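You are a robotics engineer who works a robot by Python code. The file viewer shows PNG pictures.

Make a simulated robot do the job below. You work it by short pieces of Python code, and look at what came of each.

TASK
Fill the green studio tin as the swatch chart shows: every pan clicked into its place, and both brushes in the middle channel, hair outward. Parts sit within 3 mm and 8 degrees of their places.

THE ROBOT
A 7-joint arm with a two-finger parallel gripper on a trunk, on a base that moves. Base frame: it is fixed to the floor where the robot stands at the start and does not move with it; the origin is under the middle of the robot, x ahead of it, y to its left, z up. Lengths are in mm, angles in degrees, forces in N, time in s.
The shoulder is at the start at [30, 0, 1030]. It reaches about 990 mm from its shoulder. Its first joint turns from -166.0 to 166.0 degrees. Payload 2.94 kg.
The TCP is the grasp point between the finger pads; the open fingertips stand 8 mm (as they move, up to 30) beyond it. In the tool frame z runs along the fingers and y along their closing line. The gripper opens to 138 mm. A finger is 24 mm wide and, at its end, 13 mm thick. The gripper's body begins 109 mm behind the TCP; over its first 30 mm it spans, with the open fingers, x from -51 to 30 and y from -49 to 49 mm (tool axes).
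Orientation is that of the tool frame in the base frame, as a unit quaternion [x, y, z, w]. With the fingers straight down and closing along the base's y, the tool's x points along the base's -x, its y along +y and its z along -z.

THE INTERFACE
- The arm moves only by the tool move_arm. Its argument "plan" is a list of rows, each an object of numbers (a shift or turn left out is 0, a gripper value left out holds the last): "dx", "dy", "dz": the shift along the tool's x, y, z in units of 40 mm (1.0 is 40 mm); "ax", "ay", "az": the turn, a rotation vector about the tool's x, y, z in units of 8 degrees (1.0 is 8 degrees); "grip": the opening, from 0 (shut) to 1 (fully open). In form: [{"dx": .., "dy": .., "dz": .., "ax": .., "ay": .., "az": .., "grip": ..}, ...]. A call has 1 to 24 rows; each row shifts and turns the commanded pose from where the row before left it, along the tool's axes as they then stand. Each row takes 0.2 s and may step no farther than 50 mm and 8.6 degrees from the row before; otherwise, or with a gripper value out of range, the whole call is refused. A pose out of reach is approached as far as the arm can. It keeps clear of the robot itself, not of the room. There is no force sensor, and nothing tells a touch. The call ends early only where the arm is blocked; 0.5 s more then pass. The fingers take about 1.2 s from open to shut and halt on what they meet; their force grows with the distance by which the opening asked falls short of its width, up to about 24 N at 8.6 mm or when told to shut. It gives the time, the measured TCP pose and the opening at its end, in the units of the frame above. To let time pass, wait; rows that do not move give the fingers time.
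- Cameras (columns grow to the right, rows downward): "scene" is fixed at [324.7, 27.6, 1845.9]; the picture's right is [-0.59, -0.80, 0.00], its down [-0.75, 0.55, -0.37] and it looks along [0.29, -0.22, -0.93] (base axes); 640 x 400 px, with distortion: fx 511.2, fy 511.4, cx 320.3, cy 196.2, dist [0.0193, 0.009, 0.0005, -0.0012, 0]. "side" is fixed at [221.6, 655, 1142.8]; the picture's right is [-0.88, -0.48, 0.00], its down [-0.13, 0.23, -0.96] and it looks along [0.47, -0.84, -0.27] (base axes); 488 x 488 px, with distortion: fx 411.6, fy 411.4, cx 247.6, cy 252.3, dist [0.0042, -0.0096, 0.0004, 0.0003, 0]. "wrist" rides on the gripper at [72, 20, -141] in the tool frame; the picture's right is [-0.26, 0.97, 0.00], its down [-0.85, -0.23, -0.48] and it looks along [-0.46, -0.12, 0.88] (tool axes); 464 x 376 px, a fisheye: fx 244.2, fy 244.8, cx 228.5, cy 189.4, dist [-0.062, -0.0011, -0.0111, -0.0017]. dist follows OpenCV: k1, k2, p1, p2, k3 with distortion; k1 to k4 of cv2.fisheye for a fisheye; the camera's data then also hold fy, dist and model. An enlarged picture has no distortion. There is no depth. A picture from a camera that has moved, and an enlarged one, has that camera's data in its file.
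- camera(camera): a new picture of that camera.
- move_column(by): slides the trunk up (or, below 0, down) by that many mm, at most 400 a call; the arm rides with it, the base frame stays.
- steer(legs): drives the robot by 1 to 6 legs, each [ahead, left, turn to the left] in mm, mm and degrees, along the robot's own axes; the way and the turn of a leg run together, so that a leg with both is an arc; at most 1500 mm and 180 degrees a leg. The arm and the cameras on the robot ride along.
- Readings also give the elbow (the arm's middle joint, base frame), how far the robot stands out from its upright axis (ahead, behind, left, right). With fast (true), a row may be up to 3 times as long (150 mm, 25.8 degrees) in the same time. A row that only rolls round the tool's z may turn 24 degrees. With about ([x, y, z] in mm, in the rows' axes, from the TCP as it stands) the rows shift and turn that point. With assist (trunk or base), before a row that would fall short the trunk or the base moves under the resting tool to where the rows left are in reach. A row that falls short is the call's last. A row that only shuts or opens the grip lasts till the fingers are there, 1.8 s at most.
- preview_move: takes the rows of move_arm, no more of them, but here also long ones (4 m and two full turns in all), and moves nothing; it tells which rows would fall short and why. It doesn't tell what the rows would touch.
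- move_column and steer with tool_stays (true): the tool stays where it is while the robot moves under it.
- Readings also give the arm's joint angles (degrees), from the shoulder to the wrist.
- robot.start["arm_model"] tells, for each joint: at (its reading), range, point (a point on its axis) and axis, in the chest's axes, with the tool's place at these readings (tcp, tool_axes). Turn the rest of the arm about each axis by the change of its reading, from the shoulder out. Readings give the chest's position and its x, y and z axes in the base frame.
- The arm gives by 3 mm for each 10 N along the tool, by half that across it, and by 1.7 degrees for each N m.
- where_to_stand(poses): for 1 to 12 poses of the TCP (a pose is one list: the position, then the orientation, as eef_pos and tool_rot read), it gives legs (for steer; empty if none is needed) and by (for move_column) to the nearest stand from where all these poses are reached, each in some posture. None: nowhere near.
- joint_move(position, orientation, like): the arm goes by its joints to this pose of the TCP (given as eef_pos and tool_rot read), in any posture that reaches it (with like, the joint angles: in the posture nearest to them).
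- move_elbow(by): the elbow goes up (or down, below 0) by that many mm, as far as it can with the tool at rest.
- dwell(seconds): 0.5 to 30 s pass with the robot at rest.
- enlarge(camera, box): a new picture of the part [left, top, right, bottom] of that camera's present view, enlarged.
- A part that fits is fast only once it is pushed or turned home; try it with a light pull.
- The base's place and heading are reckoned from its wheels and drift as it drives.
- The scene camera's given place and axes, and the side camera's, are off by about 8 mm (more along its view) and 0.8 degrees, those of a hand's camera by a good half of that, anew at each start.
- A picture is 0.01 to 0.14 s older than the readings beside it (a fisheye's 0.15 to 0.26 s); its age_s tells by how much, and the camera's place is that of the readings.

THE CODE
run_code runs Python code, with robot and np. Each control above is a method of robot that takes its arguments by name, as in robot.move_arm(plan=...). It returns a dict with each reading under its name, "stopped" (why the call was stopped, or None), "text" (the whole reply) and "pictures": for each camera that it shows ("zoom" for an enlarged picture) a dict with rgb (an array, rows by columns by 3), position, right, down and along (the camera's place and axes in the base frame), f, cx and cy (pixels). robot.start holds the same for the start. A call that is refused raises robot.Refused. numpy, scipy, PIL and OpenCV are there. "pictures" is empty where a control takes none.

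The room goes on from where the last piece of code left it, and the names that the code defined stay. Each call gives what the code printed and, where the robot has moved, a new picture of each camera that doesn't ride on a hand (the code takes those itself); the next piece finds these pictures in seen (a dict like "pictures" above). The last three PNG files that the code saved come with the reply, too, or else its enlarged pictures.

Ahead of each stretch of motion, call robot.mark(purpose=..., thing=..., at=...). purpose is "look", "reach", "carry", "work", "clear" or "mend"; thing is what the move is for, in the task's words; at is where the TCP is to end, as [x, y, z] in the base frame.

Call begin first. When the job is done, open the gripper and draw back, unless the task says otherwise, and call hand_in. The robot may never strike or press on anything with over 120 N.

Request:
begin()

```text
The code runs in /workdir/runs/start0.
clock: 0.0
eef_pos: [380.2, 138.6, 1097.6]
tool_rot: [0.0, 1.0, 0.0, 0.001]
opening: 138.1
joint angles: [-17.3, -1.4, 4.1, 100.4, 0.1, 81.0, 21.4]
elbow: [52.0, 9.6, 1391.9]
trunk travel left (down, up): [-250.0, 204.0]
robot x, y, heading: [2.4, 0.9, 0.1]
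stands out: [431.0, 283.0, 283.0, 283.0]
chest position: [-0.2, -0.2, 1029.9]
chest axes: [[1.0, 0.0, 0.0], [0.0, 1.0, 0.0], [0.0, 0.0, 1.0]]
at 0 s; pictures: scene, side
```

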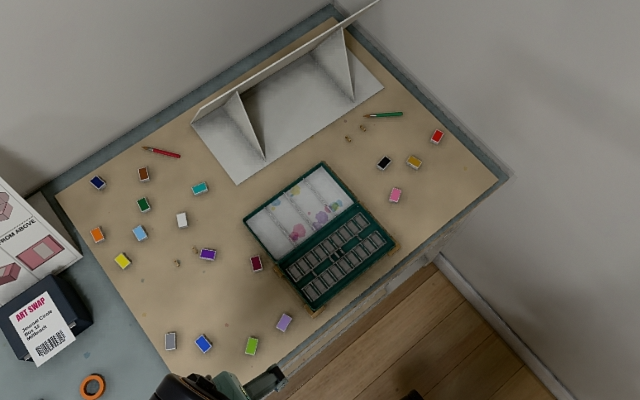

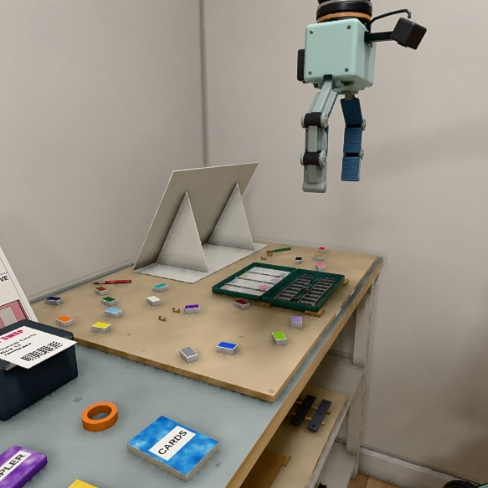

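```python
import json
from PIL import Image
print(robot.start.keys())
print(robot.start['text'] if 'text' in robot.start else '')
print(robot.start['arm_model'])
for k,v in robot.start['pictures'].items():
    print(k,{a:b for a,b in v.items() if a!='rgb'})
def save(p,name):
    Image.fromarray(p['rgb']).save(name)
r=robot.camera(camera='wrist')
print({a:b for a,b in r['pictures']['wrist'].items() if a!='rgb'})
save(r['pictures']['wrist'],'w0.png')
r=robot.enlarge(camera='scene',box=[230,150,410,330])
save(r['pictures']['zoom'],'z0.png')
print({a:b for a,b in r['pictures']['zoom'].items() if a!='rgb'}, r['pictures']['zoom']['rgb'].shape)
r=robot.enlarge(camera='side',box=[110,140,390,340])
save(r['pictures']['zoom'],'z1.png')
```

```text
dict_keys(['stopped', 'text', 'clock', 'eef_pos', 'tool_rot', 'opening', 'joint angles', 'elbow', 'trunk travel left (down, up)', 'robot x, y, heading', 'stands out', 'chest position', 'chest axes', 'pictures', 'arm_model'])
clock: 0.0
eef_pos: [380.2, 138.6, 1097.6]
tool_rot: [0.0, 1.0, 0.0, 0.001]
opening: 138.1
joint angles: [-17.3, -1.4, 4.1, 100.4, 0.1, 81.0, 21.4]
elbow: [52.0, 9.6, 1391.9]
trunk travel left (down, up): [-250.0, 204.0]
robot x, y, heading: [2.4, 0.9, 0.1]
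stands out: [431.0, 283.0, 283.0, 283.0]
chest position: [-0.2, -0.2, 1029.9]
chest axes: [[1.0, 0.0, 0.0], [0.0, 1.0, 0.0], [0.0, 0.0, 1.0]]
{'at': [-17.34, -1.41, 4.06, 100.4, 0.11, 81.0, 21.39], 'range': [[-164.0, 164.0], [-84.0, 118.0], [-147.0, 147.0], [2.0, 147.0], [-164.0, 164.0], [-115.0, 115.0], [-172.0, 172.0]], 'point': [[30.0, 0.0, -140.0], [30.0, 0.0, 0.0], [27.5, -0.8, 108.0], [53.4, 9.8, 360.7], [161.4, 52.2, 377.0], [380.3, 137.9, 339.8], [380.3, 137.9, 269.8]], 'axis': [[0.0, 0.0, -1.0], [-0.2981, 0.9545, 0.0], [-0.0234, -0.0073, 0.9997], [-0.3649, 0.9311, -0.0017], [0.9197, 0.3601, -0.1563], [-0.3646, 0.9312, 0.0001], [0.0, 0.0001, -1.0]], 'slides': [False, False, False, False, False, False, False], 'tcp': [380.2, 137.9, 67.8], 'tool_axes': [[-1.0, 0.0, 0.0], [0.0, 1.0, 0.0001], [0.0, 0.0001, -1.0]]}
scene {'position': array([ 324.7,   27.6, 1845.9]), 'right': array([-0.5942, -0.8043,  0.    ]), 'down': array([-0.7486,  0.5531, -0.3656]), 'along': array([ 0.294 , -0.2172, -0.9308]), 'f': 511.2, 'cx': 320.3, 'cy': 196.2, 'fy': 511.4, 'dist': array([ 0.0193,  0.009 ,  0.0005, -0.0012,  0.    ]), 'model': 'radial', 'age_s': 0.133}
wrist {'position': array([ 307.8,  157.3, 1238.9]), 'right': array([2.619e-01, 9.651e-01, 4.000e-04]), 'down': array([ 0.8485, -0.2305,  0.4763]), 'along': array([ 0.4598, -0.1244, -0.8793]), 'f': 244.2, 'cx': 228.5, 'cy': 189.4, 'fy': 244.8, 'dist': array([-0.062 , -0.0011, -0.0111, -0.0017]), 'model': 'fisheye', 'age_s': 0.21}
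side {'position': array([ 221.6,  655. , 1142.8]), 'right': array([-0.8755, -0.4832,  0.    ]), 'down': array([-0.1291,  0.234 , -0.9636]), 'along': array([ 0.4656, -0.8437, -0.2672]), 'f': 411.6, 'cx': 247.6, 'cy': 252.3, 'fy': 411.4, 'dist': array([ 0.0042, -0.0096,  0.0004,  0.0003,  0.    ]), 'model': 'radial', 'age_s': 0.108}
{'position': array([ 307.8,  157.3, 1238.9]), 'right': array([2.619e-01, 9.651e-01, 4.000e-04]), 'down': array([ 0.8485, -0.2305,  0.4763]), 'along': array([ 0.4598, -0.1244, -0.8793]), 'f': 244.2, 'cx': 228.5, 'cy': 189.4, 'fy': 244.8, 'dist': array([-0.062 , -0.0011, -0.0111, -0.0017]), 'model': 'fisheye', 'age_s': 0.21}
{'position': array([ 324.7,   27.6, 1845.9]), 'right': array([-0.5942, -0.8043,  0.    ]), 'down': array([-0.7486,  0.5531, -0.3656]), 'along': array([ 0.294 , -0.2172, -0.9308]), 'f': 1129.3, 'cx': 320.4, 'cy': 101.8, 'age_s': 0.133} (397, 640, 3)
at 0 s; pictures: w0.png, z0.png, z1.png
```

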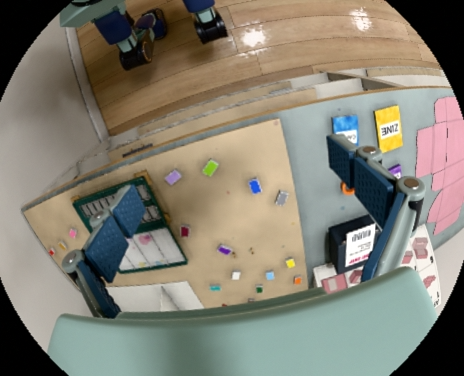

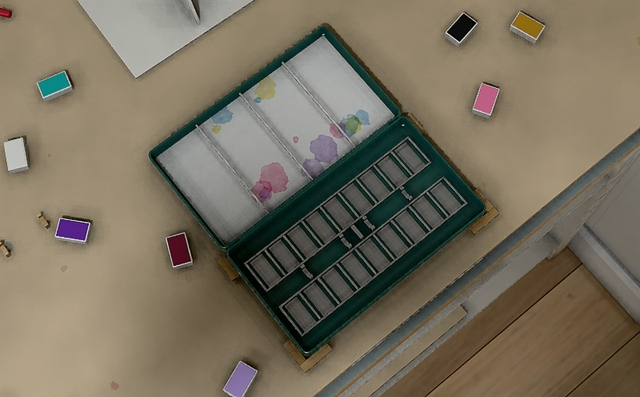

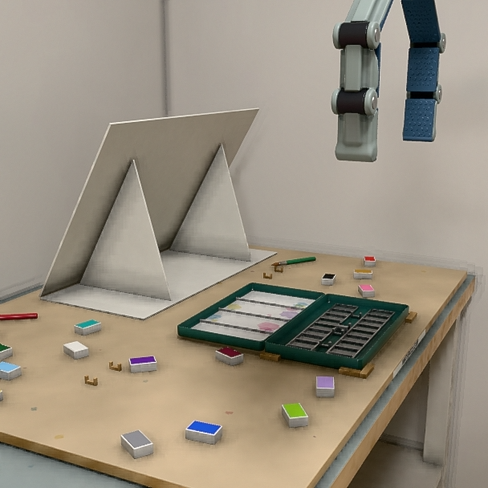

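```python
import cv2
def zoom(cam,box,name=None):
    r=robot.enlarge(camera=cam,box=list(box))
    p=r['pictures']['zoom']
    if name: save(p,name)
    return p
Z={}
Z['tin']=zoom('scene',[270,200,410,320],'z0.png')
Z['br']=zoom('scene',[330,100,460,215],'z1.png')
Z['left']=zoom('scene',[80,135,240,280],'z2.png')
for k,p in Z.items(): print(k,{a:b for a,b in p.items() if a!='rgb'}, p['rgb'].shape)
```

```text
tin {'position': array([ 324.7,   27.6, 1845.9]), 'right': array([-0.5942, -0.8043,  0.    ]), 'down': array([-0.7486,  0.5531, -0.3656]), 'along': array([ 0.294 , -0.2172, -0.9308]), 'f': 1693.6, 'cx': 254.5, 'cy': -12.7, 'age_s': 0.133} (397, 640, 3)
br {'position': array([ 324.7,   27.6, 1845.9]), 'right': array([-0.5942, -0.8043,  0.    ]), 'down': array([-0.7486,  0.5531, -0.3656]), 'along': array([ 0.294 , -0.2172, -0.9308]), 'f': 1764.1, 'cx': 62.1, 'cy': 331.7, 'age_s': 0.133} (397, 640, 3)
left {'position': array([ 324.7,   27.6, 1845.9]), 'right': array([-0.5942, -0.8043,  0.    ]), 'down': array([-0.7486,  0.5531, -0.3656]), 'along': array([ 0.294 , -0.2172, -0.9308]), 'f': 1401.8, 'cx': 757.2, 'cy': 167.4, 'age_s': 0.133} (397, 640, 3)
at 0 s; pictures: z0.png, z1.png, z2.png
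```

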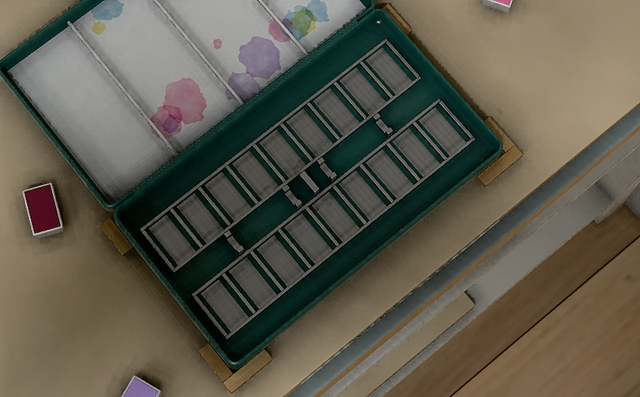

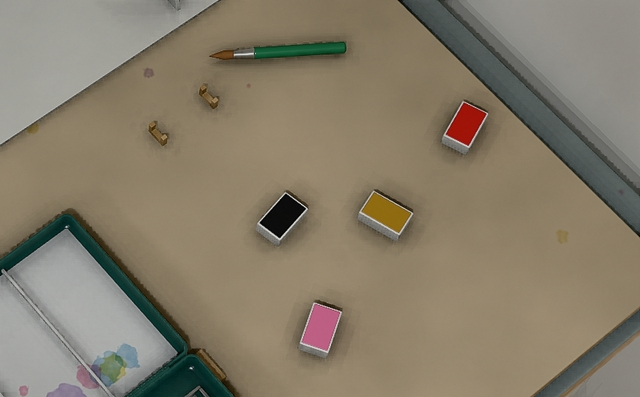

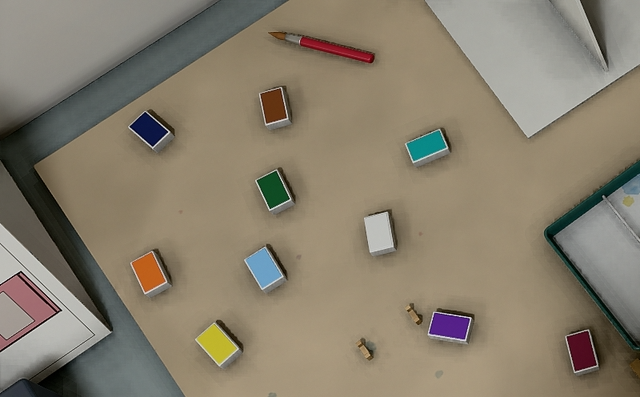

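```python
from scipy.spatial.transform import Rotation as Rot
np.set_printoptions(precision=2,suppress=True,linewidth=160)
def camR(p): return np.array([p['right'],p['down'],p['along']],float).T
def ray(p,uv):
    uv=np.array(uv,float).reshape(-1,1,2)
    K=np.array([[p['f'],0,p['cx']],[0,p.get('fy',p['f']),p['cy']],[0,0,1.]])
    if p.get('model')=='fisheye':
        n=cv2.fisheye.undistortPoints(uv,K,np.array(p['dist'],float))
    elif 'dist' in p:
        n=cv2.undistortPoints(uv,K,np.array(p['dist'],float))
    else:
        n=cv2.undistortPoints(uv,K,None)
    n=n.reshape(-1,2); d=np.c_[n,np.ones(len(n))]@camR(p).T
    return d/np.linalg.norm(d,axis=1,keepdims=True)
def onz(p,uv,z):
    d=ray(p,uv); o=np.array(p['position'],float)
    return o+d*((z-o[2])/d[:,2])[:,None]
def proj(p,P):
    P=np.array(P,float).reshape(-1,3); c=(P-np.array(p['position']))@camR(p)
    K=np.array([[p['f'],0,p['cx']],[0,p.get('fy',p['f']),p['cy']],[0,0,1.]])
    if p.get('model')=='fisheye':
        r=np.hypot(c[:,0],c[:,1]); th=np.arctan2(r,c[:,2]); k=p['dist']
        td=th*(1+k[0]*th**2+k[1]*th**4+k[2]*th**6+k[3]*th**8)
        s=td/np.maximum(r,1e-9)
        return np.c_[K[0,0]*c[:,0]*s+K[0,2],K[1,1]*c[:,1]*s+K[1,2]]
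    d=np.array(p['dist'],float) if 'dist' in p else None
    return cv2.projectPoints(c,np.zeros(3),np.zeros(3),K,d)[0].reshape(-1,2)
def tri(obs):
    A=np.zeros((3,3));b=np.zeros(3);L=[]
    for p,uv in obs:
        d=ray(p,uv)[0];o=np.array(p['position'],float);M=np.eye(3)-np.outer(d,d);A+=M;b+=M@o;L.append((M,o))
    X=np.linalg.solve(A,b)
    return X,[np.linalg.norm(M@(X-o)) for M,o in L]
SC=robot.start['pictures']['scene'];SD=robot.start['pictures']['side'];W0=robot.start['pictures']['wrist']
pts={'grey':((170,340),(188,352),(282,197)),'blue':((204,343),(227,346),(255,185)),'lime':((251,345),(279,335),(211,167)),'lav':((284,322),(296,319),(173,177)),'wine':((256,263),(242,303),(185,231)),'purple':((208,254),(191,307),(225,250)),'yellow':((122,260),(100,325),(290,263)),'red':((437,135),(322,248),(52,252)),'pink':((395,194),(320,265),(73,233))}
for k,(a,b,c) in pts.items():
    print(k,tri([(SC,a),(SD,b)]),tri([(SC,a),(SD,b),(W0,c)]))
print('stand top L',tri([(SC,(197,112)),(SD,(173,171))]))
print('stand top R',tri([(SC,(381,0)),(SD,(258,163))]))
print('stand base LN',tri([(SC,(237,184)),(SD,(191,283))]))
print('stand base LF',tri([(SC,(192,124)),(SD,(133,270))]))
print('stand base RN',tri([(SC,(384,87)),(SD,(269,244))]))
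print('table corner', tri([(SC,(498,179)),(SD,(377,257))]))
```

```text
grey (array([579.66, 198.31, 823.95]), [np.float64(0.6018485681770486), np.float64(0.6018485681769127)]) (array([577.5 , 198.36, 821.74]), [np.float64(3.209287678129986), np.float64(2.648382764687671), np.float64(5.5093004568735635)])
blue (array([537.45, 149.69, 821.94]), [np.float64(0.6224320290810477), np.float64(0.6224320290810379)]) (array([535.55, 150.02, 820.56]), [np.float64(1.645229011533441), np.float64(2.8512480034322194), np.float64(4.295204459550773)])
lime (array([479.44,  78.75, 824.22]), [np.float64(0.028568151972061622), np.float64(0.02856815197207521)]) (array([476.97,  79.03, 822.91]), [np.float64(2.6771877115912166), np.float64(2.7334430953682003), np.float64(5.257562917792927)])
lav (array([478.47,   3.47, 823.05]), [np.float64(1.2079238092069384), np.float64(1.2079238092070328)]) (array([476.43,   2.69, 821.88]), [np.float64(1.1088266435299343), np.float64(3.600746713023277), np.float64(4.686149824910252)])
wine (array([607.55, -18.88, 821.09]), [np.float64(0.9915751380316674), np.float64(0.9915751380317845)]) (array([606.49, -20.52, 819.59]), [np.float64(3.0622192991391493), np.float64(1.1098913856217325), np.float64(3.9511962839291703)])
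purple (array([682.56,  50.25, 822.42]), [np.float64(0.056363960287676616), np.float64(0.05636396028772983)]) (array([681.89,  49.33, 820.68]), [np.float64(1.4837326646008322), np.float64(1.8860122436558484), np.float64(3.1695814824035606)])
yellow (array([774.43, 196.47, 824.05]), [np.float64(0.9532564247554934), np.float64(0.953256424755513)]) (array([774.53, 194.85, 821.09]), [np.float64(3.1811934836737925), np.float64(1.8611971818662296), np.float64(4.314543890252645)])
red (array([ 609.38, -512.03,  821.42]), [np.float64(1.7061632896796508), np.float64(1.706163289679599)]) (array([ 606.56, -513.71,  819.73]), [np.float64(5.064924719128381), np.float64(1.9580771754623632), np.float64(6.793371686902756)])
pink (array([ 556.1 , -344.51,  820.74]), [np.float64(0.7319028415424337), np.float64(0.7319028415425071)]) (array([ 553.28, -345.89,  819.25]), [np.float64(3.972868892995639), np.float64(2.673686421119786), np.float64(6.542331019024217)])
stand top L (array([ 817.57,  -75.74, 1074.12]), [np.float64(3.5250413898201334), np.float64(3.525041389819968)])
stand top R (array([ 820.23, -487.34, 1070.72]), [np.float64(4.214589057841229), np.float64(4.2145890578411915)])
stand base LN (array([782.23, -83.88, 813.06]), [np.float64(0.12246251572217207), np.float64(0.12246251572194466)])
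stand base LF (array([965.2 , -82.56, 817.33]), [np.float64(0.8556616527448693), np.float64(0.8556616527449804)])
stand base RN (array([ 781.76, -498.9 ,  815.7 ]), [np.float64(1.6752745112444314), np.float64(1.6752745112442424)])
table corner (array([ 452.63, -557.15,  803.19]), [np.float64(0.21307749559317835), np.float64(0.21307749559309525)])
at 0 s; pictures: none, as the robot has not moved
```

```python
pan_uv={'navy':(97,182),'brown':(143,173),'teal':(199,188),'green':(143,204),'white':(181,219),'orange':(97,234),'sky':(139,232),'yellow':(122,260),'purple':(208,254),'wine':(256,263),'lav':(284,322),'lime':(251,345),'blue':(204,343),'grey':(170,340),'black':(384,162),'ochre':(414,161),'pink':(395,194),'red':(437,135)}
for k,uv in pan_uv.items(): print(k,onz(SC,uv,822)[0])
print('red brush',onz(SC,[(143,147),(181,156)],815))
print('green brush',onz(SC,[(363,116),(403,114)],815))
print('tin',onz(SC,[(243,220),(323,161),(358,204),(396,245),(314,312),(276,262)],828))
print('board',onz(SC,[(55,195),(333,17),(498,179),(280,362)],811))
print('table',onz(SC,[(40,190),(333,3),(511,177),(285,378)],795))
print('wallcorner dir',onz(SD,[(203,240)],800), ray(SD,[(203,100)]))
zoom('scene',[180,0,460,190],'z0.png')
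zoom('side',[200,240,360,330],'z1.png')
zoom('scene',[250,200,560,400],'z2.png')
```

```text
navy [961.82 157.57 822.  ]
brown [921.88  67.57 822.  ]
teal [819.22 -11.8  822.  ]
green [858.33 103.17 822.  ]
white [781.2  55.7 822. ]
orange [856.19 212.3  822.  ]
sky [808.37 140.51 822.  ]
yellow [776.18 197.42 822.  ]
purple [682.65  50.23 822.  ]
wine [608.24 -18.46 822.  ]
lav [477.46   3.08 822.  ]
lime [479.8   78.87 822.  ]
blue [536.86 149.41 822.  ]
grey [580.7  198.94 822.  ]
black [ 629.73 -372.8   822.  ]
ochre [ 592.21 -427.68  822.  ]
pink [ 556.53 -343.88  822.  ]
red [ 610.89 -511.35  822.  ]
red brush [[982.02  36.38 815.  ]
 [912.38 -20.38 815.  ]]
green brush [[ 751.63 -410.41  815.  ]
 [ 700.82 -488.03  815.  ]]
tin [[ 699.46  -47.58  828.  ]
 [ 709.53 -264.1   828.  ]
 [ 584.24 -263.83  828.  ]
 [ 466.6  -271.28  828.  ]
 [ 457.28  -55.04  828.  ]
 [ 584.12  -52.01  828.  ]]
board [[ 994.55  245.4   811.  ]
 [1021.99 -527.52  811.  ]
 [ 451.88 -552.73  811.  ]
 [ 422.02   51.99  811.  ]]
table [[1035.09  269.68  795.  ]
 [1068.59 -563.11  795.  ]
 [ 440.18 -588.4   795.  ]
 [ 393.66   61.3   795.  ]]
wallcorner dir [[1033.12 -493.02  800.  ]] [[ 0.57 -0.82  0.08]]
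at 0 s; pictures: z0.png, z1.png, z2.png
```

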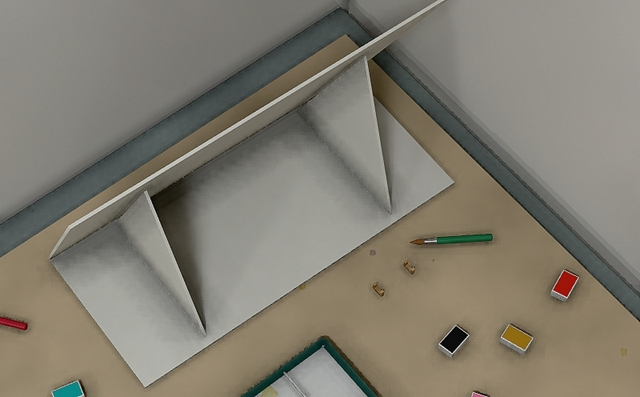

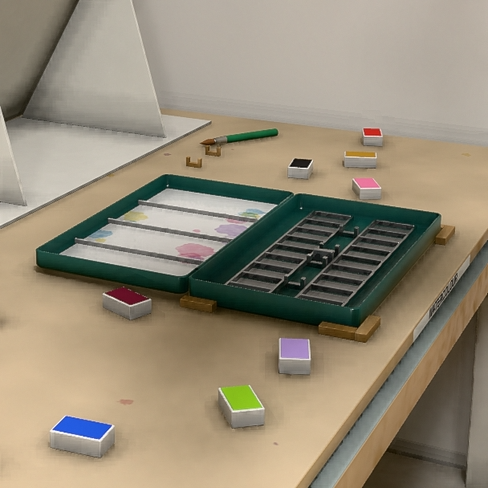

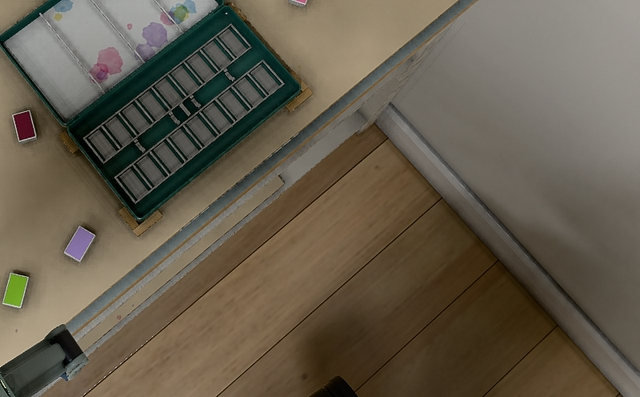

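```python
def pan_fit(p,guess,z,res=0.2,half=32,thr=None,dbg=None):
    # rectify around guess onto plane z, segment the paint colour, fit rectangle
    n=int(2*half/res)
    xs=guess[0]+half-(np.arange(n)+.5)*res; ys=guess[1]+half-(np.arange(n)+.5)*res
    X,Y=np.meshgrid(xs,ys,indexing='ij')
    uv=proj(p,np.c_[X.ravel(),Y.ravel(),np.full(X.size,z)]).reshape(n,n,2).astype(np.float32)
    im=cv2.remap(p['rgb'],uv[...,0],uv[...,1],cv2.INTER_CUBIC)
    return im
def rect(p,c,z,hx,hy,res):
    nx=int(2*hx/res);ny=int(2*hy/res)
    xs=c[0]+hx-(np.arange(nx)+.5)*res; ys=c[1]+hy-(np.arange(ny)+.5)*res
    X,Y=np.meshgrid(xs,ys,indexing='ij')
    uv=proj(p,np.c_[X.ravel(),Y.ravel(),np.full(X.size,z)]).reshape(nx,ny,2).astype(np.float32)
    return cv2.remap(p['rgb'],uv[...,0],uv[...,1],cv2.INTER_CUBIC)
PZ={}
tiles=[]
for k,uv in pan_uv.items():
    PZ[k]=zoom('scene',[uv[0]-53,uv[1]-33,uv[0]+53,uv[1]+33])
    g=onz(SC,uv,822)[0]
    t=rect(PZ[k],g,822,26,26,0.25); tiles.append(t)
print(PZ['red']['f'])
M=np.vstack([np.hstack(tiles[i*6:i*6+6]) for i in range(3)])
Image.fromarray(M).save('m.png')
```

```text
3075.6
at 0 s; pictures: m.png
```

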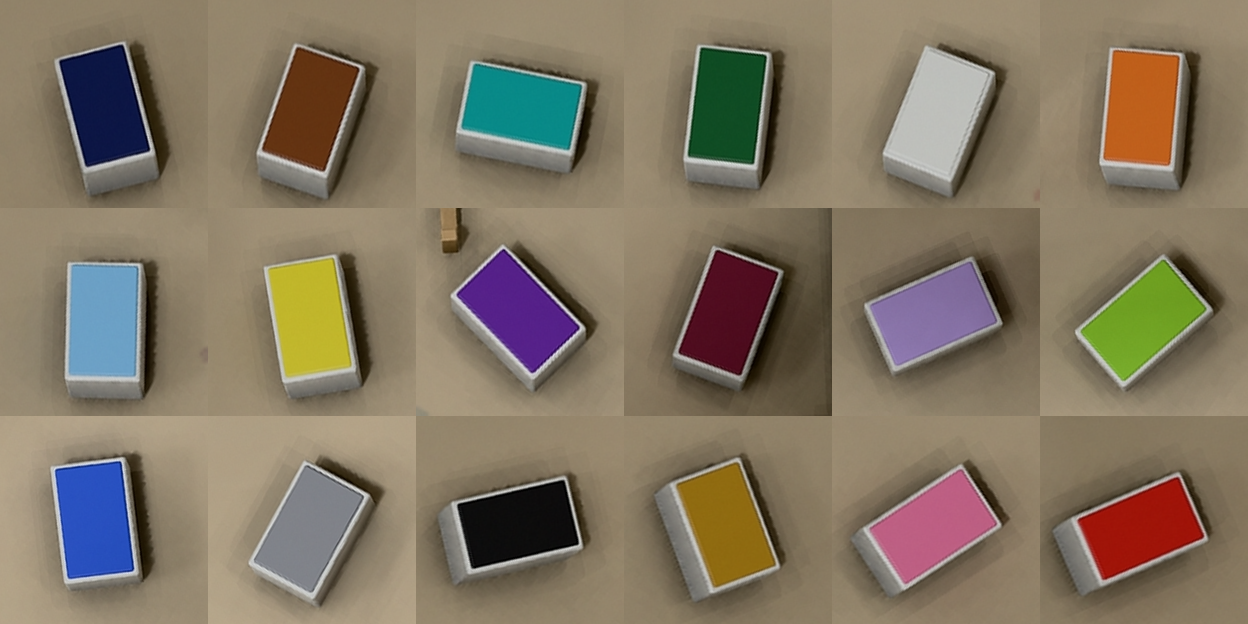

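```python
from scipy import ndimage as ndi
def fitpan(p,g,z,res=0.2,h=26,thr=None,white=False):
    im=rect(p,g,z,h,h,res).astype(float)
    n=im.shape[0]
    ims=cv2.GaussianBlur(im,(0,0),1.0)
    c0=np.median(ims[n//2-15:n//2+15,n//2-15:n//2+15].reshape(-1,3),0)
    d=np.linalg.norm(ims-c0,axis=2)
    if thr is None:
        thr=min(45,0.45*np.linalg.norm(c0-np.array([185,185,180])))
    if white: thr=22
    m=d<thr
    m=ndi.binary_opening(m,iterations=3)
    lab,_=ndi.label(m); m=ndi.binary_fill_holes(lab==lab[n//2,n//2])
    ii,jj=np.nonzero(m)
    P=np.c_[g[0]+h-(ii+.5)*res,g[1]+h-(jj+.5)*res]
    c=P.mean(0);C=np.cov((P-c).T);w,v=np.linalg.eigh(C)
    a=np.degrees(np.arctan2(v[1,1],v[0,1])); a=(a+90)%180-90
    return c,a,np.sqrt(12*w[::-1]),c0
PAN={}
for k,uv in pan_uv.items():
    g=onz(SC,uv,822)[0]
    c,a,s,c0=fitpan(PZ[k],g,822,white=(k=='white'))
    PAN[k]=dict(c=c,a=a,col=c0)
    print(k,c,round(a,1),s,c0)
TZ=zoom('scene',[270,200,410,316])
t=rect(TZ,(522,-160),817,75,125,0.2)
Image.fromarray(t).save('m.png')
```

```text
navy [961.41 157.43] 14.4 [27.15 16.32] [11.77 21.47 66.95]
brown [920.62  67.86] -18.9 [27.   16.35] [98.74 50.93 16.99]
teal [818.56 -12.23] 78.3 [27.14 16.04] [  8.04 137.5  135.56]
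green [857.91 103.32] -6.8 [27.04 16.34] [14.87 75.52 35.28]
white [778.47  55.74] -20.8 [28.49 17.04] [189.6  190.76 186.43]
orange [855.3  212.88] -5.0 [27.03 16.35] [190.32  95.33  26.84]
sky [806.16 140.74] -0.7 [27.58 16.43] [107.78 159.79 196.79]
yellow [774.81 197.95] 9.7 [27.13 16.32] [192.12 181.7   42.43]
purple [682.86  50.66] 44.4 [27.36 16.3 ] [ 85.22  32.49 137.01]
wine [608.05 -18.58] -20.4 [27.32 16.42] [78.91 11.91 30.45]
lav [477.     3.91] -66.8 [27.3  17.16] [132.73 111.91 162.85]
lime [477.78  78.9 ] -49.3 [27.4  16.51] [110.41 159.68  33.57]
blue [536.8  151.93] 6.6 [27.35 16.12] [ 40.09  80.29 191.12]
grey [578.32 199.88] -27.9 [27.22 16.59] [127.91 129.94 136.43]
black [ 628.66 -372.36] -77.2 [27.08 16.22] [12.79 12.28 12.03]
ochre [ 591.03 -427.28] 20.3 [27.32 16.16] [143.41 106.9   16.04]
pink [ 554.88 -343.21] -56.8 [27.63 16.8 ] [188.77  94.51 130.62]
red [ 608.8  -510.63] -66.9 [26.86 16.21] [158.85  19.75   7.7 ]
at 0 s; pictures: m.png
```

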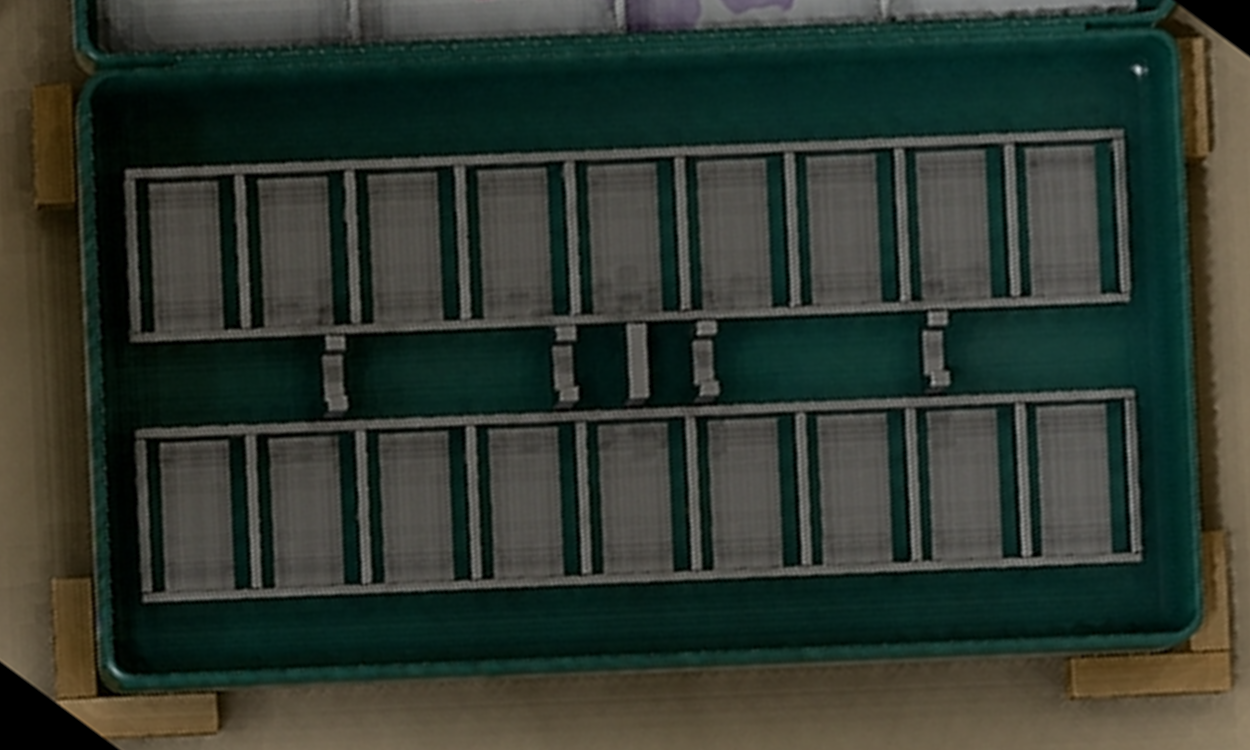

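```python
zoom('side',[268,250,350,332],'z0.png')
zoom('side',[290,100,372,200],'z1.png')
zoom('side',[240,240,488,488],'z2.png')
def Rdown(yaw):
    # yaw=0: start orientation (closing along base y, camera at -x side)
    return Rot.from_euler('z',yaw,degrees=True)*Rot.from_quat([0,1,0,0])
def pose(p,R): return list(map(float,p))+list(map(float,R.as_quat()))
for k in ['navy','brown','green','orange','teal','red','lav']:
    P=PAN[k]
    for s in (90,-90):
        r=robot.where_to_stand(poses=[pose([*P['c'],820],Rdown(P['a']+s))])
        print(k,s,r['text'])
r=robot.where_to_stand(poses=[pose([945,8,820],Rdown(40))]);print(r['text'])
```

```text
navy 90 legs: None
by: None
navy -90 legs: None
by: None
brown 90 legs: None
by: None
brown -90 legs: None
by: None
green 90 legs: None
by: None
green -90 legs: None
by: None
orange 90 legs: None
by: None
orange -90 legs: None
by: None
teal 90 legs: None
by: None
teal -90 legs: None
by: None
red 90 legs: [[75.0, -300.0, 0.0]]
by: 0.0
red -90 legs: [[75.0, -300.0, 0.0]]
by: 0.0
lav 90 legs: []
by: 0.0
lav -90 legs: []
by: 0.0
legs: None
by: None
at 0 s; pictures: scene, side, z0.png, z1.png, z2.png
```

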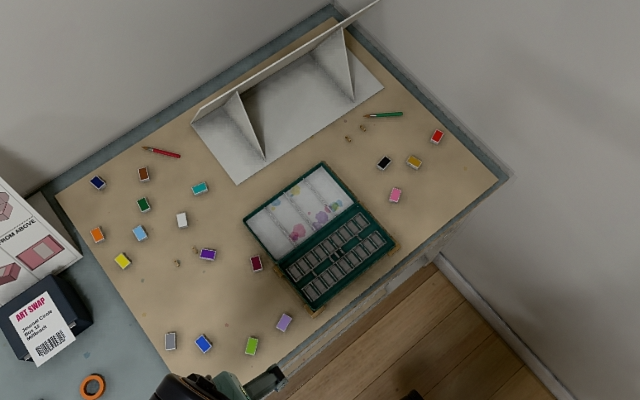

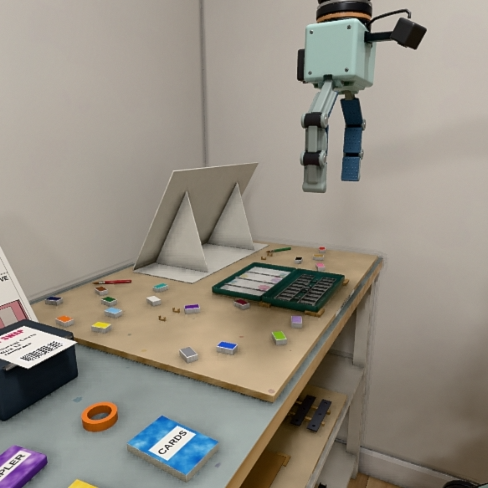

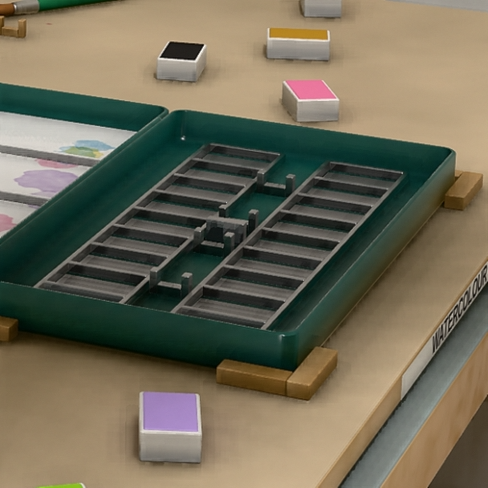

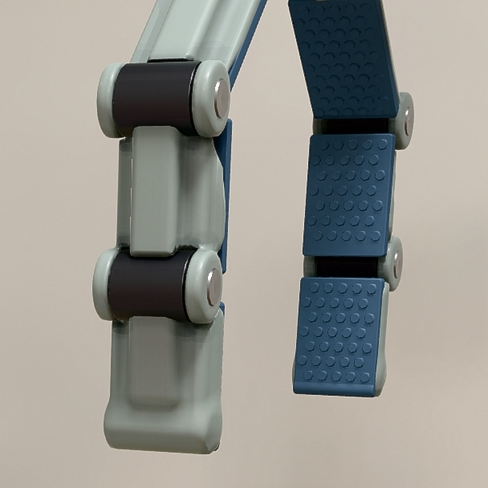

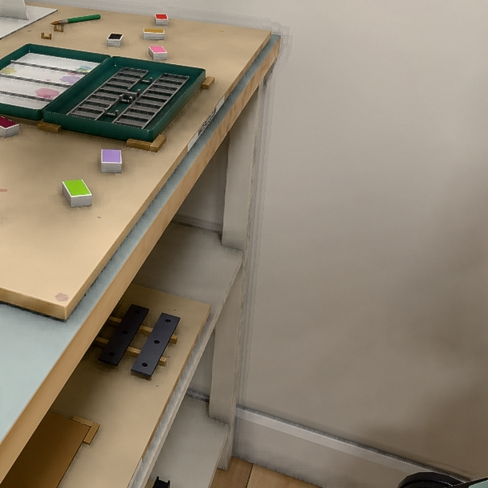

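```python
a=zoom('wrist',[40,0,300,190],'z0.png')
b=zoom('wrist',[230,0,464,190],'z1.png')
print(onz(W0,[(135,62),(212,38),(155,30),(120,65),(150,60),(225,35),(198,42)],30))
print('floor/wall',onz(W0,[(108,137),(95,100),(78,35)],0))
print(onz(SC,[(437,262),(520,355),(413,393)],0))
zoom('scene',[330,230,600,400],'z2.png')
```

```text
[[ 104.96 -280.4    30.  ]
 [ 123.23  125.84   30.  ]
 [ -24.67 -131.03   30.  ]
 [  82.88 -366.37   30.  ]
 [ 128.59 -200.27   30.  ]
 [ 124.98  190.07   30.  ]
 [ 123.28   55.54   30.  ]]
floor/wall [[ 440.73 -600.96    0.  ]
 [ 200.29 -599.34    0.  ]
 [-269.49 -601.81    0.  ]]
[[ 442.18 -594.68    0.  ]
 [  26.71 -607.82    0.  ]
 [ 151.6  -232.1     0.  ]]
at 0 s; pictures: z0.png, z1.png, z2.png
```

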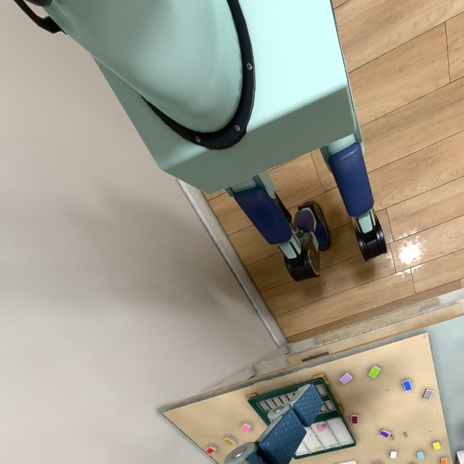

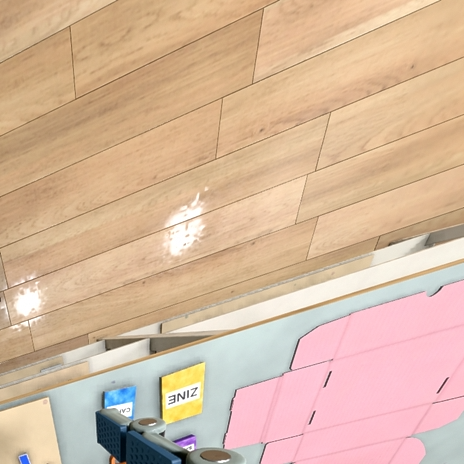

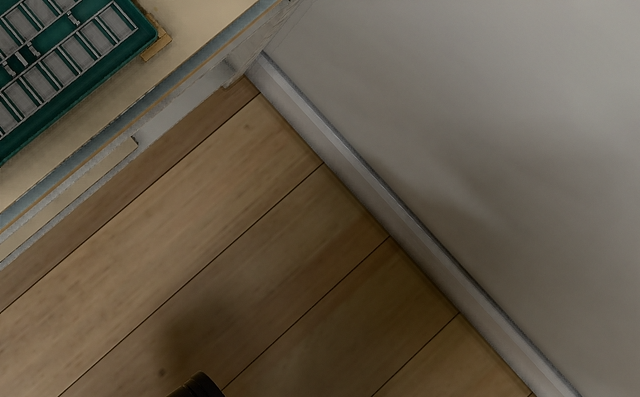

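```python
for y in (150,-100,400):
  for x in (720,760,790,810,830,850):
    r=robot.where_to_stand(poses=[pose([x,y,820],Rdown(90))])
    print(x,y,r['text'].replace('\n',' '))
print(tri([(SC,(413,393)),(SD,(455,480))]))
```

```text
720 150 legs: [[75.0, 75.0, 0.0]] by: 0.0
760 150 legs: [[75.0, 75.0, 0.0]] by: 0.0
790 150 legs: None by: None
810 150 legs: None by: None
830 150 legs: None by: None
850 150 legs: None by: None
720 -100 legs: [[75.0, -75.0, 0.0]] by: 0.0
760 -100 legs: [[75.0, -75.0, 0.0]] by: 0.0
790 -100 legs: None by: None
810 -100 legs: None by: None
830 -100 legs: None by: None
850 -100 legs: None by: None
720 400 legs: [[75.0, 300.0, 0.0]] by: 0.0
760 400 legs: [[75.0, 300.0, 0.0]] by: 0.0
790 400 legs: None by: None
810 400 legs: None by: None
830 400 legs: None by: None
850 400 legs: None by: None
(array([ 187.72, -168.56,  453.76]), [np.float64(6.402326937269231), np.float64(6.402326937269139)])
at 0 s; pictures: scene, side
```

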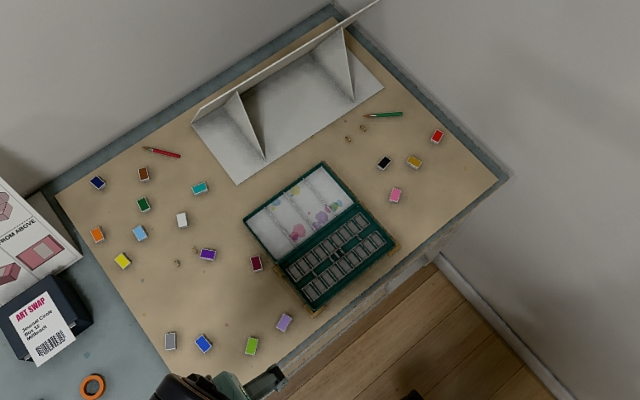

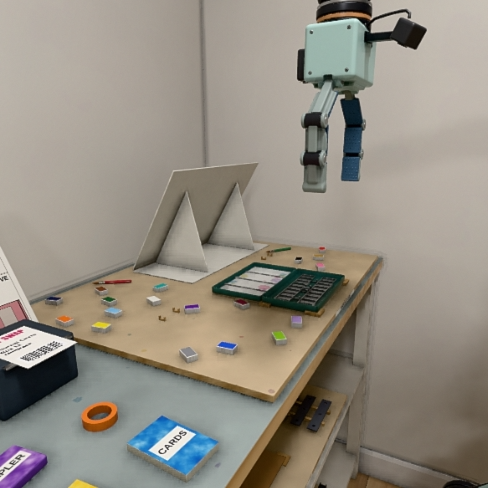

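```python
AM=robot.start['arm_model']
q0=np.array(AM['at']);AP=np.array(AM['point']);AX=np.array(AM['axis']);AX=AX/np.linalg.norm(AX,axis=1,keepdims=True)
QR=np.array(AM['range'])
T0=np.eye(4);T0[:3,:3]=np.array(AM['tool_axes']).T;T0[:3,3]=AM['tcp']
def fk(q,allp=False):
    T=np.eye(4);pts=[]
    for i in range(7):
        pts.append(T[:3,:3]@AP[i]+T[:3,3])
        R=Rot.from_rotvec(AX[i]*np.radians(q[i]-q0[i])).as_matrix()
        M=np.eye(4);M[:3,:3]=R;M[:3,3]=AP[i]-R@AP[i];T=T@M
    T=T@T0
    return (T,np.array(pts)) if allp else T
for e in (2,11,20,30,40,50):
    q=q0.copy();q[3]=e;T,p=fk(q,True);print(e,np.linalg.norm(p[5]-p[1]))
# preview straight reach at the start height
for x in (700,715,725,735):
    d=np.array([x-380.2,-138.6,820-1097.6]);dt=Rot.from_quat([0,1,0,0]).inv().apply(d)/40
    r=robot.preview_move(plan=[dict(dx=dt[0],dy=dt[1],dz=dt[2])]);print(x,r['text'])
zoom('side',[200,330,360,488],'z0.png')
zoom('scene',[280,240,460,400],'z1.png')
zoom('wrist',[270,50,400,120],'z2.png')
```

```text
2 711.1093507313386
11 713.3154117309201
20 711.1244887457464
30 703.5505268944139
40 690.6232055453123
50 672.4409718266113
700 every row is in reach
715 every row is in reach
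725 every row is in reach
735 every row is in reach
at 0 s; pictures: scene, side, z0.png, z1.png, z2.png
```

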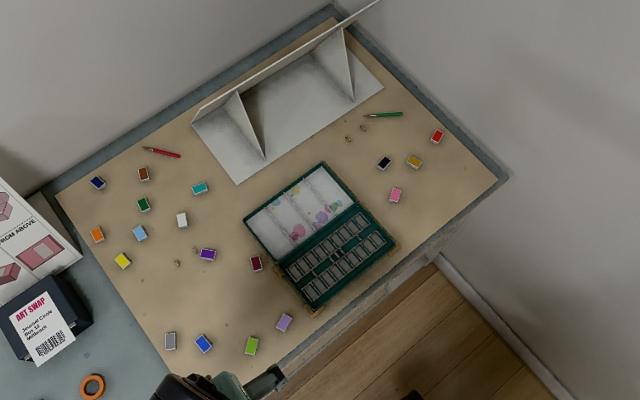

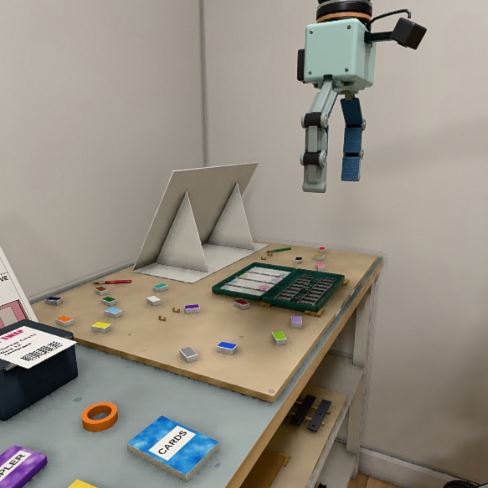

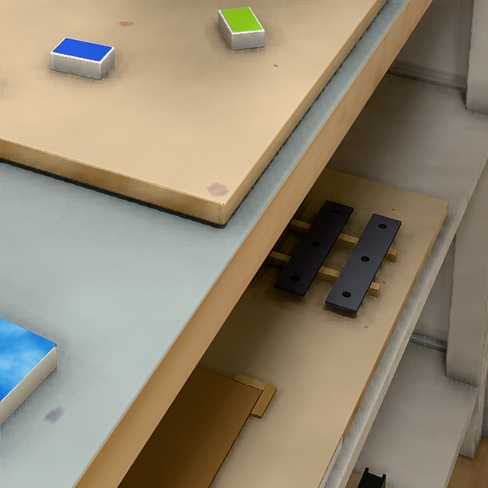

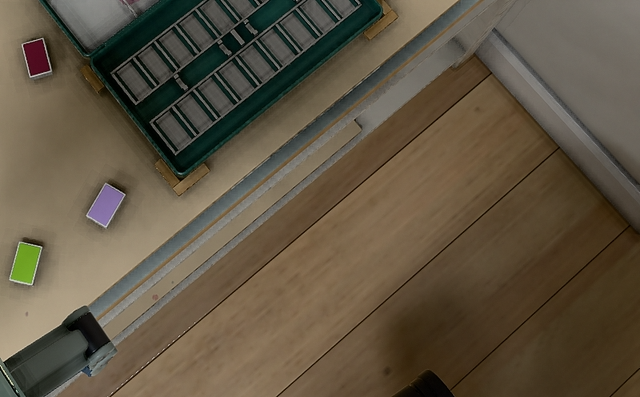

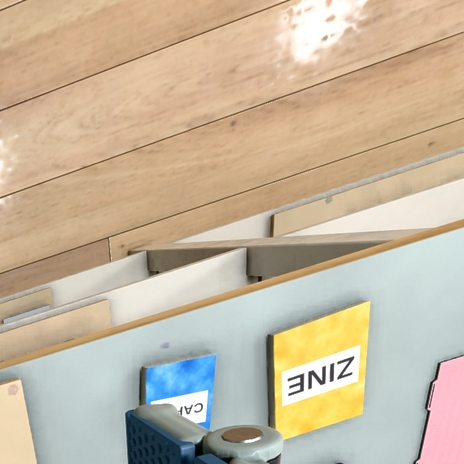

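```python
a=zoom('scene',[280,240,460,400]); b=zoom('side',[200,330,360,488]); c=zoom('wrist',[270,50,400,120])
print('table edge scene',onz(a,[(100,320),(200,241),(400,83)],799))
print('table edge side',onz(b,[(75,487),(210,291),(410,5)],799))
print('table edge wrist',onz(c,[(0,362),(230,293),(460,223)],799))
print('board corner',tri([(b,(224,207)),(c,(21,380))]),'low',onz(b,[(224,225)],799))
print('shelf board corner',tri([(a,(356,119)),(b,(447,201))]))
X,_=tri([(a,(356,119)),(b,(447,201))])
print('shelf edge',onz(a,[(140,322),(260,217),(420,92)],X[2]-12),onz(b,[(340,470),(425,280),(480,150)],X[2]-12))
print('leg foot',onz(a,[(455,68)],0),onz(c,[(128,250)],0))
for x in (740,745,750,760):
    d=np.array([x-380.2,-138.6,820-1097.6]);dt=Rot.from_quat([0,1,0,0]).inv().apply(d)/40
    r=robot.preview_move(plan=[dict(dx=dt[0],dy=dt[1],dz=dt[2])]);print(x,r['text'])
```

```text
table edge scene [[ 410.79   57.18  799.  ]
 [ 412.46  -41.08  799.  ]
 [ 416.02 -251.16  799.  ]]
table edge side [[406.13 369.06 799.  ]
 [409.59 259.47 799.  ]
 [417.2  -32.63 799.  ]]
table edge wrist [[399.71 210.51 799.  ]
 [395.47 402.83 799.  ]
 [390.99 572.78 799.  ]]
board corner (array([418.24, 224.13, 813.11]), [np.float64(2.010983505104567), np.float64(2.0109835051045817)]) low [[423.31 217.3  799.  ]]
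shelf board corner (array([ 440.32, -265.09,  513.78]), [np.float64(1.492843258673154), np.float64(1.4928432586730906)])
shelf edge [[ 409.89   34.48  501.78]
 [ 419.91 -124.55  501.78]
 [ 421.77 -341.23  501.78]] [[ 425.9    29.77  501.78]
 [ 432.43 -174.04  501.78]
 [ 441.36 -373.05  501.78]]
leg foot [[ 454.76 -543.62    0.  ]] [[404.64 625.83   0.  ]]
740 every row is in reach
745 would fall short: row 1 (row 1: the arm is stretched; short by 7.0 mm and 0.0 degrees; the last pose is in reach with the trunk moved by 50.0 mm; with assist the robot looks for a place from which the rows are in reach)
750 would fall short: row 1 (row 1: the arm is stretched; short by 13.0 mm and 0.0 degrees; no clear posture reaches the last pose from here; it does with the base 100.0 mm ahead and 0.0 to the left; it does with the tool turned by [0.0, -15.0, 0.0] degrees about the base axes; with assist the robot looks for a place from which the rows are in reach)
760 would fall short: row 1 (row 1: the arm is stretched; short by 26.0 mm and 0.0 degrees; no clear posture reaches the last pose from here; it does with the base 100.0 mm ahead and 0.0 to the left; it does with the tool turned by [0.0, -15.0, 0.0] degrees about the base axes; with assist the robot looks for a place from which the rows are in reach)
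at 0 s; pictures: scene, side, 079_zoom.png, 080_zoom.png, 081_zoom.png
```

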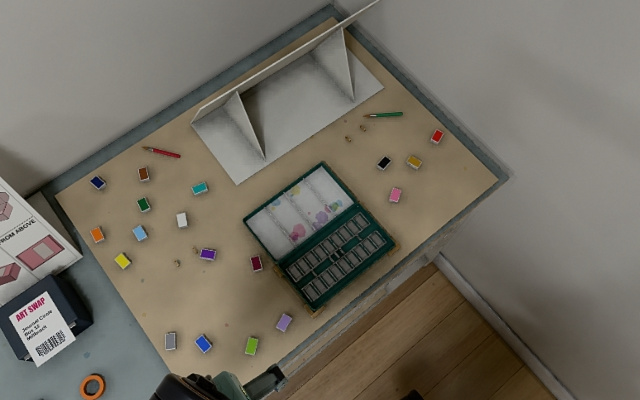

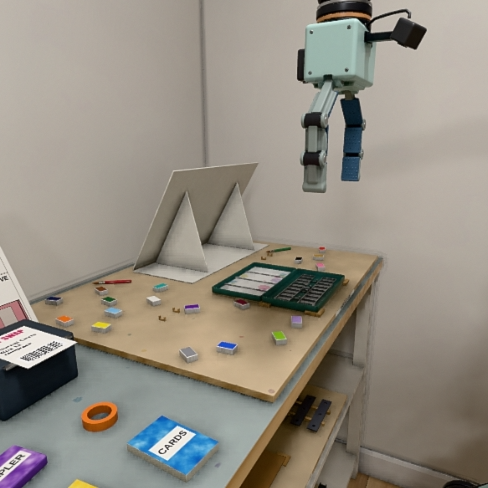

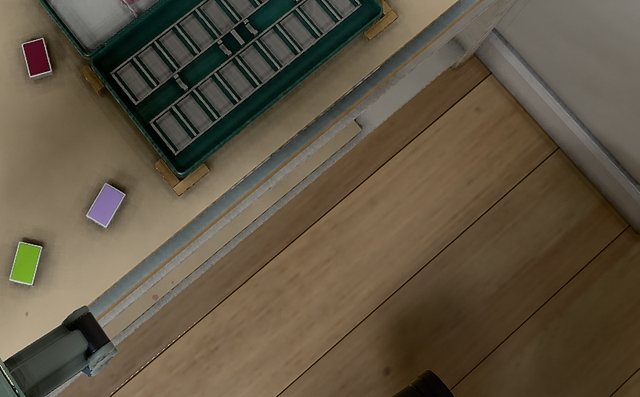

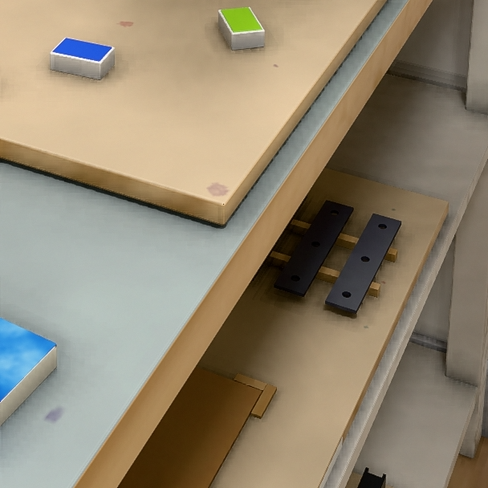

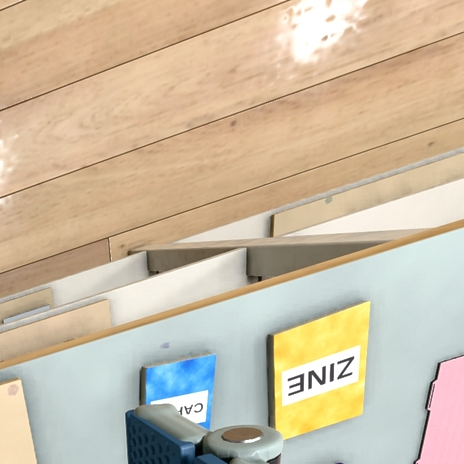

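```python
import glob,os
CAL=dict(scene=np.zeros(6),side=np.zeros(6),wrist=np.zeros(6),stand={0:np.zeros(3),1:np.zeros(3),2:np.zeros(3),3:np.zeros(3)})
STAND=0
STANDC={0:np.array([0,0.]),1:np.array([100,120.]),2:np.array([100,-130.]),3:np.array([100,0.])}
def Tm(p,R):
    T=np.eye(4);T[:3,:3]=R.as_matrix() if isinstance(R,Rot) else R;T[:3,3]=p;return T
def Tstand(s,cal=None):
    cal=cal or CAL; v=cal['stand'][s]; c=np.r_[STANDC[s],0]
    R=Rot.from_euler('z',v[2],degrees=True).as_matrix()
    return Tm(c+np.r_[v[:2],0]-R@c,R)   # reading frame -> map frame
def Ttool(r): return Tm(np.array(r['eef_pos'],float),Rot.from_quat(r['tool_rot']))
WP=np.array([72,20,-141.])
def cor(p,cal=None):
    cal=cal or CAL; v=cal[p['cam']]
    R=camR(p);U,_,Vt=np.linalg.svd(R);R=U@Vt;o=np.array(p['position'],float)
    dR=Rot.from_rotvec(np.radians(v[3:])).as_matrix()
    if p['cam']=='wrist':
        Rt=p['T'][:3,:3]; o=o+Rt@v[:3]; R=Rt@dR@Rt.T@R
        if 'fix' in p: S=p['fix']
        else: S=Tstand(p['stand'],cal)
        o=S[:3,:3]@o+S[:3,3];R=S[:3,:3]@R
    else:
        o=o+v[:3];R=dR@R
    q=dict(p);q['position']=o;q['right'],q['down'],q['along']=R.T
    return q
LAST=robot.start
def tag(p,cam):
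    p=dict(p);p['cam']=cam;p['stand']=STAND;p['T']=Ttool(LAST);return p
def shot(cam): return tag(robot.camera(camera=cam)['pictures'][cam],cam)
SIZE=dict(scene=(640,400),side=(488,488),wrist=(464,376))
def zat(cam,P,mag=6,full=None):
    full=full or FULL[cam]
    uv=proj(cor(full),P)[0];W,H=SIZE[cam]
    hw=W/2/mag;hh=H/2/mag
    if cam=='wrist':hh=hw
    if not(0<uv[0]<W and 0<uv[1]<H): return None
    u=np.clip(uv[0],hw,W-hw);v=np.clip(uv[1],hh,H-hh)
    return tag(zoom(cam,[int(round(u-hw)),int(round(v-hh)),int(round(u+hw)),int(round(v+hh))]),cam)
FULL=dict(scene=tag(SC,'scene'),side=tag(SD,'side'),wrist=tag(W0,'wrist'))
def lite(p): return {k:v for k,v in p.items() if k!='rgb'}
OBS=[]
ZP=822.
def see_pan(cam,k,g=None,add=True,recenter=True):
    g=PAN[k]['c'] if g is None else g
    p=zat(cam,[*g[:2],ZP])
    if p is None: return None
    q=cor(p)
    try:
        c,a,s,c0=fitpan(q,g,ZP,white=(k=='white'))
        if recenter: c,a,s,c0=fitpan(q,c,ZP,white=(k=='white'))
    except Exception as e:
        return None
    ok=abs(s[0]-27.3)<1.8 and abs(s[1]-16.4)<1.2
    uv=proj(q,[*c,ZP])[0]
    if ok and add: OBS.append(dict(p=lite(p),k=k,uv=uv,a=a))
    return dict(ok=ok,c=c,a=a,s=s,col=c0,im=rect(q,c,ZP,22,22,0.3),p=p)
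def mosaic(ims,n,name='m.png'):
    if not ims: return
    ims=list(ims);h=max(i.shape[0] for i in ims);w=max(i.shape[1] for i in ims)
    ims=[np.pad(i,((0,h-i.shape[0]),(0,w-i.shape[1]),(0,0))) for i in ims]
    while len(ims)%n: ims.append(np.zeros_like(ims[0]))
    Image.fromarray(np.vstack([np.hstack(ims[i:i+n]) for i in range(0,len(ims),n)])).save(name)
ims=[]
for cam in ('scene','side','wrist'):
    for k in PAN:
        g=PAN[k]['c']
        if cam=='wrist': g=g+np.array([-4,-1])
        o=see_pan(cam,k,g)
        if o: 
            if cam!='scene':print(cam,k,o['ok'],o['c']-PAN[k]['c'],round(o['a'],1),o['s']);ims.append(o['im'])
mosaic(ims,9)
```

```text
side navy True [-1.51 -6.18] 13.3 [27.02 16.05]
side brown True [-2.08 -4.7 ] -19.2 [26.93 16.01]
side teal True [-1.57 -3.35] 78.2 [26.33 15.43]
side green True [-1.06 -5.  ] -6.7 [26.73 15.95]
side white False [-1.11 -4.25] -21.8 [29.59 17.  ]
side orange True [ 0.08 -6.46] -5.3 [26.86 15.93]
side sky True [-0.32 -5.34] -1.6 [27.05 16.31]
side yellow True [ 0.6 -6. ] 9.1 [26.77 16.07]
side purple True [ 0.5  -3.68] 43.8 [26.97 15.91]
side wine True [ 1.08 -2.63] -22.0 [27.49 16.21]
side lav True [ 2.44 -2.57] -68.9 [26.42 15.77]
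side lime True [ 3.24 -3.27] -49.9 [26.76 16.05]
side blue True [ 2.93 -4.51] 6.5 [26.82 15.96]
side grey True [ 3.31 -5.47] -28.6 [26.86 16.08]
side black True [-2.35  2.17] -77.9 [26.31 15.8 ]
side ochre True [-2.12  2.75] 20.4 [26.63 16.24]
side pink True [-0.94  1.95] -58.3 [27.74 16.14]
side red False [-3.31  4.67] -67.2 [25.4  15.59]
wrist navy False [-20.72  -1.06] -89.6 [52.03 39.21]
wrist brown False [ 6.82 -1.38] 86.7 [51.74 44.51]
wrist teal False [-5.5  -4.57] 78.3 [26.25 14.65]
wrist green True [-5.07 -5.18] -7.6 [25.8 15.6]
wrist white True [-4.45 -4.32] -22.0 [28.76 16.73]
wrist orange True [-3.9  -5.52] -5.9 [25.71 15.49]
wrist sky True [-3.94 -4.85] -1.8 [26.7  16.24]
wrist yellow True [-3.07 -4.45] 9.0 [26.13 15.79]
wrist purple True [-3.55 -3.56] 43.9 [26.97 15.75]
wrist wine True [-4.1  -3.13] -20.7 [26.67 16.07]
wrist lav True [-4.02 -2.26] -69.2 [26.14 16.1 ]
wrist lime True [-2.9  -1.79] -50.1 [26.97 16.25]
wrist blue True [-2.18 -2.17] 6.1 [26.9  16.09]
wrist grey True [-1.54 -2.44] -29.5 [26.29 15.65]
wrist black False [ -9.46 -13.41] -50.4 [49.52 34.34]
wrist ochre False [-8.25 -5.13] 20.7 [25.83 14.85]
wrist pink True [-7.23 -4.61] -58.0 [27.7  16.47]
wrist red False [-9.23 -5.41] -67.4 [24.06 14.01]
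at 0 s; pictures: m.png
```

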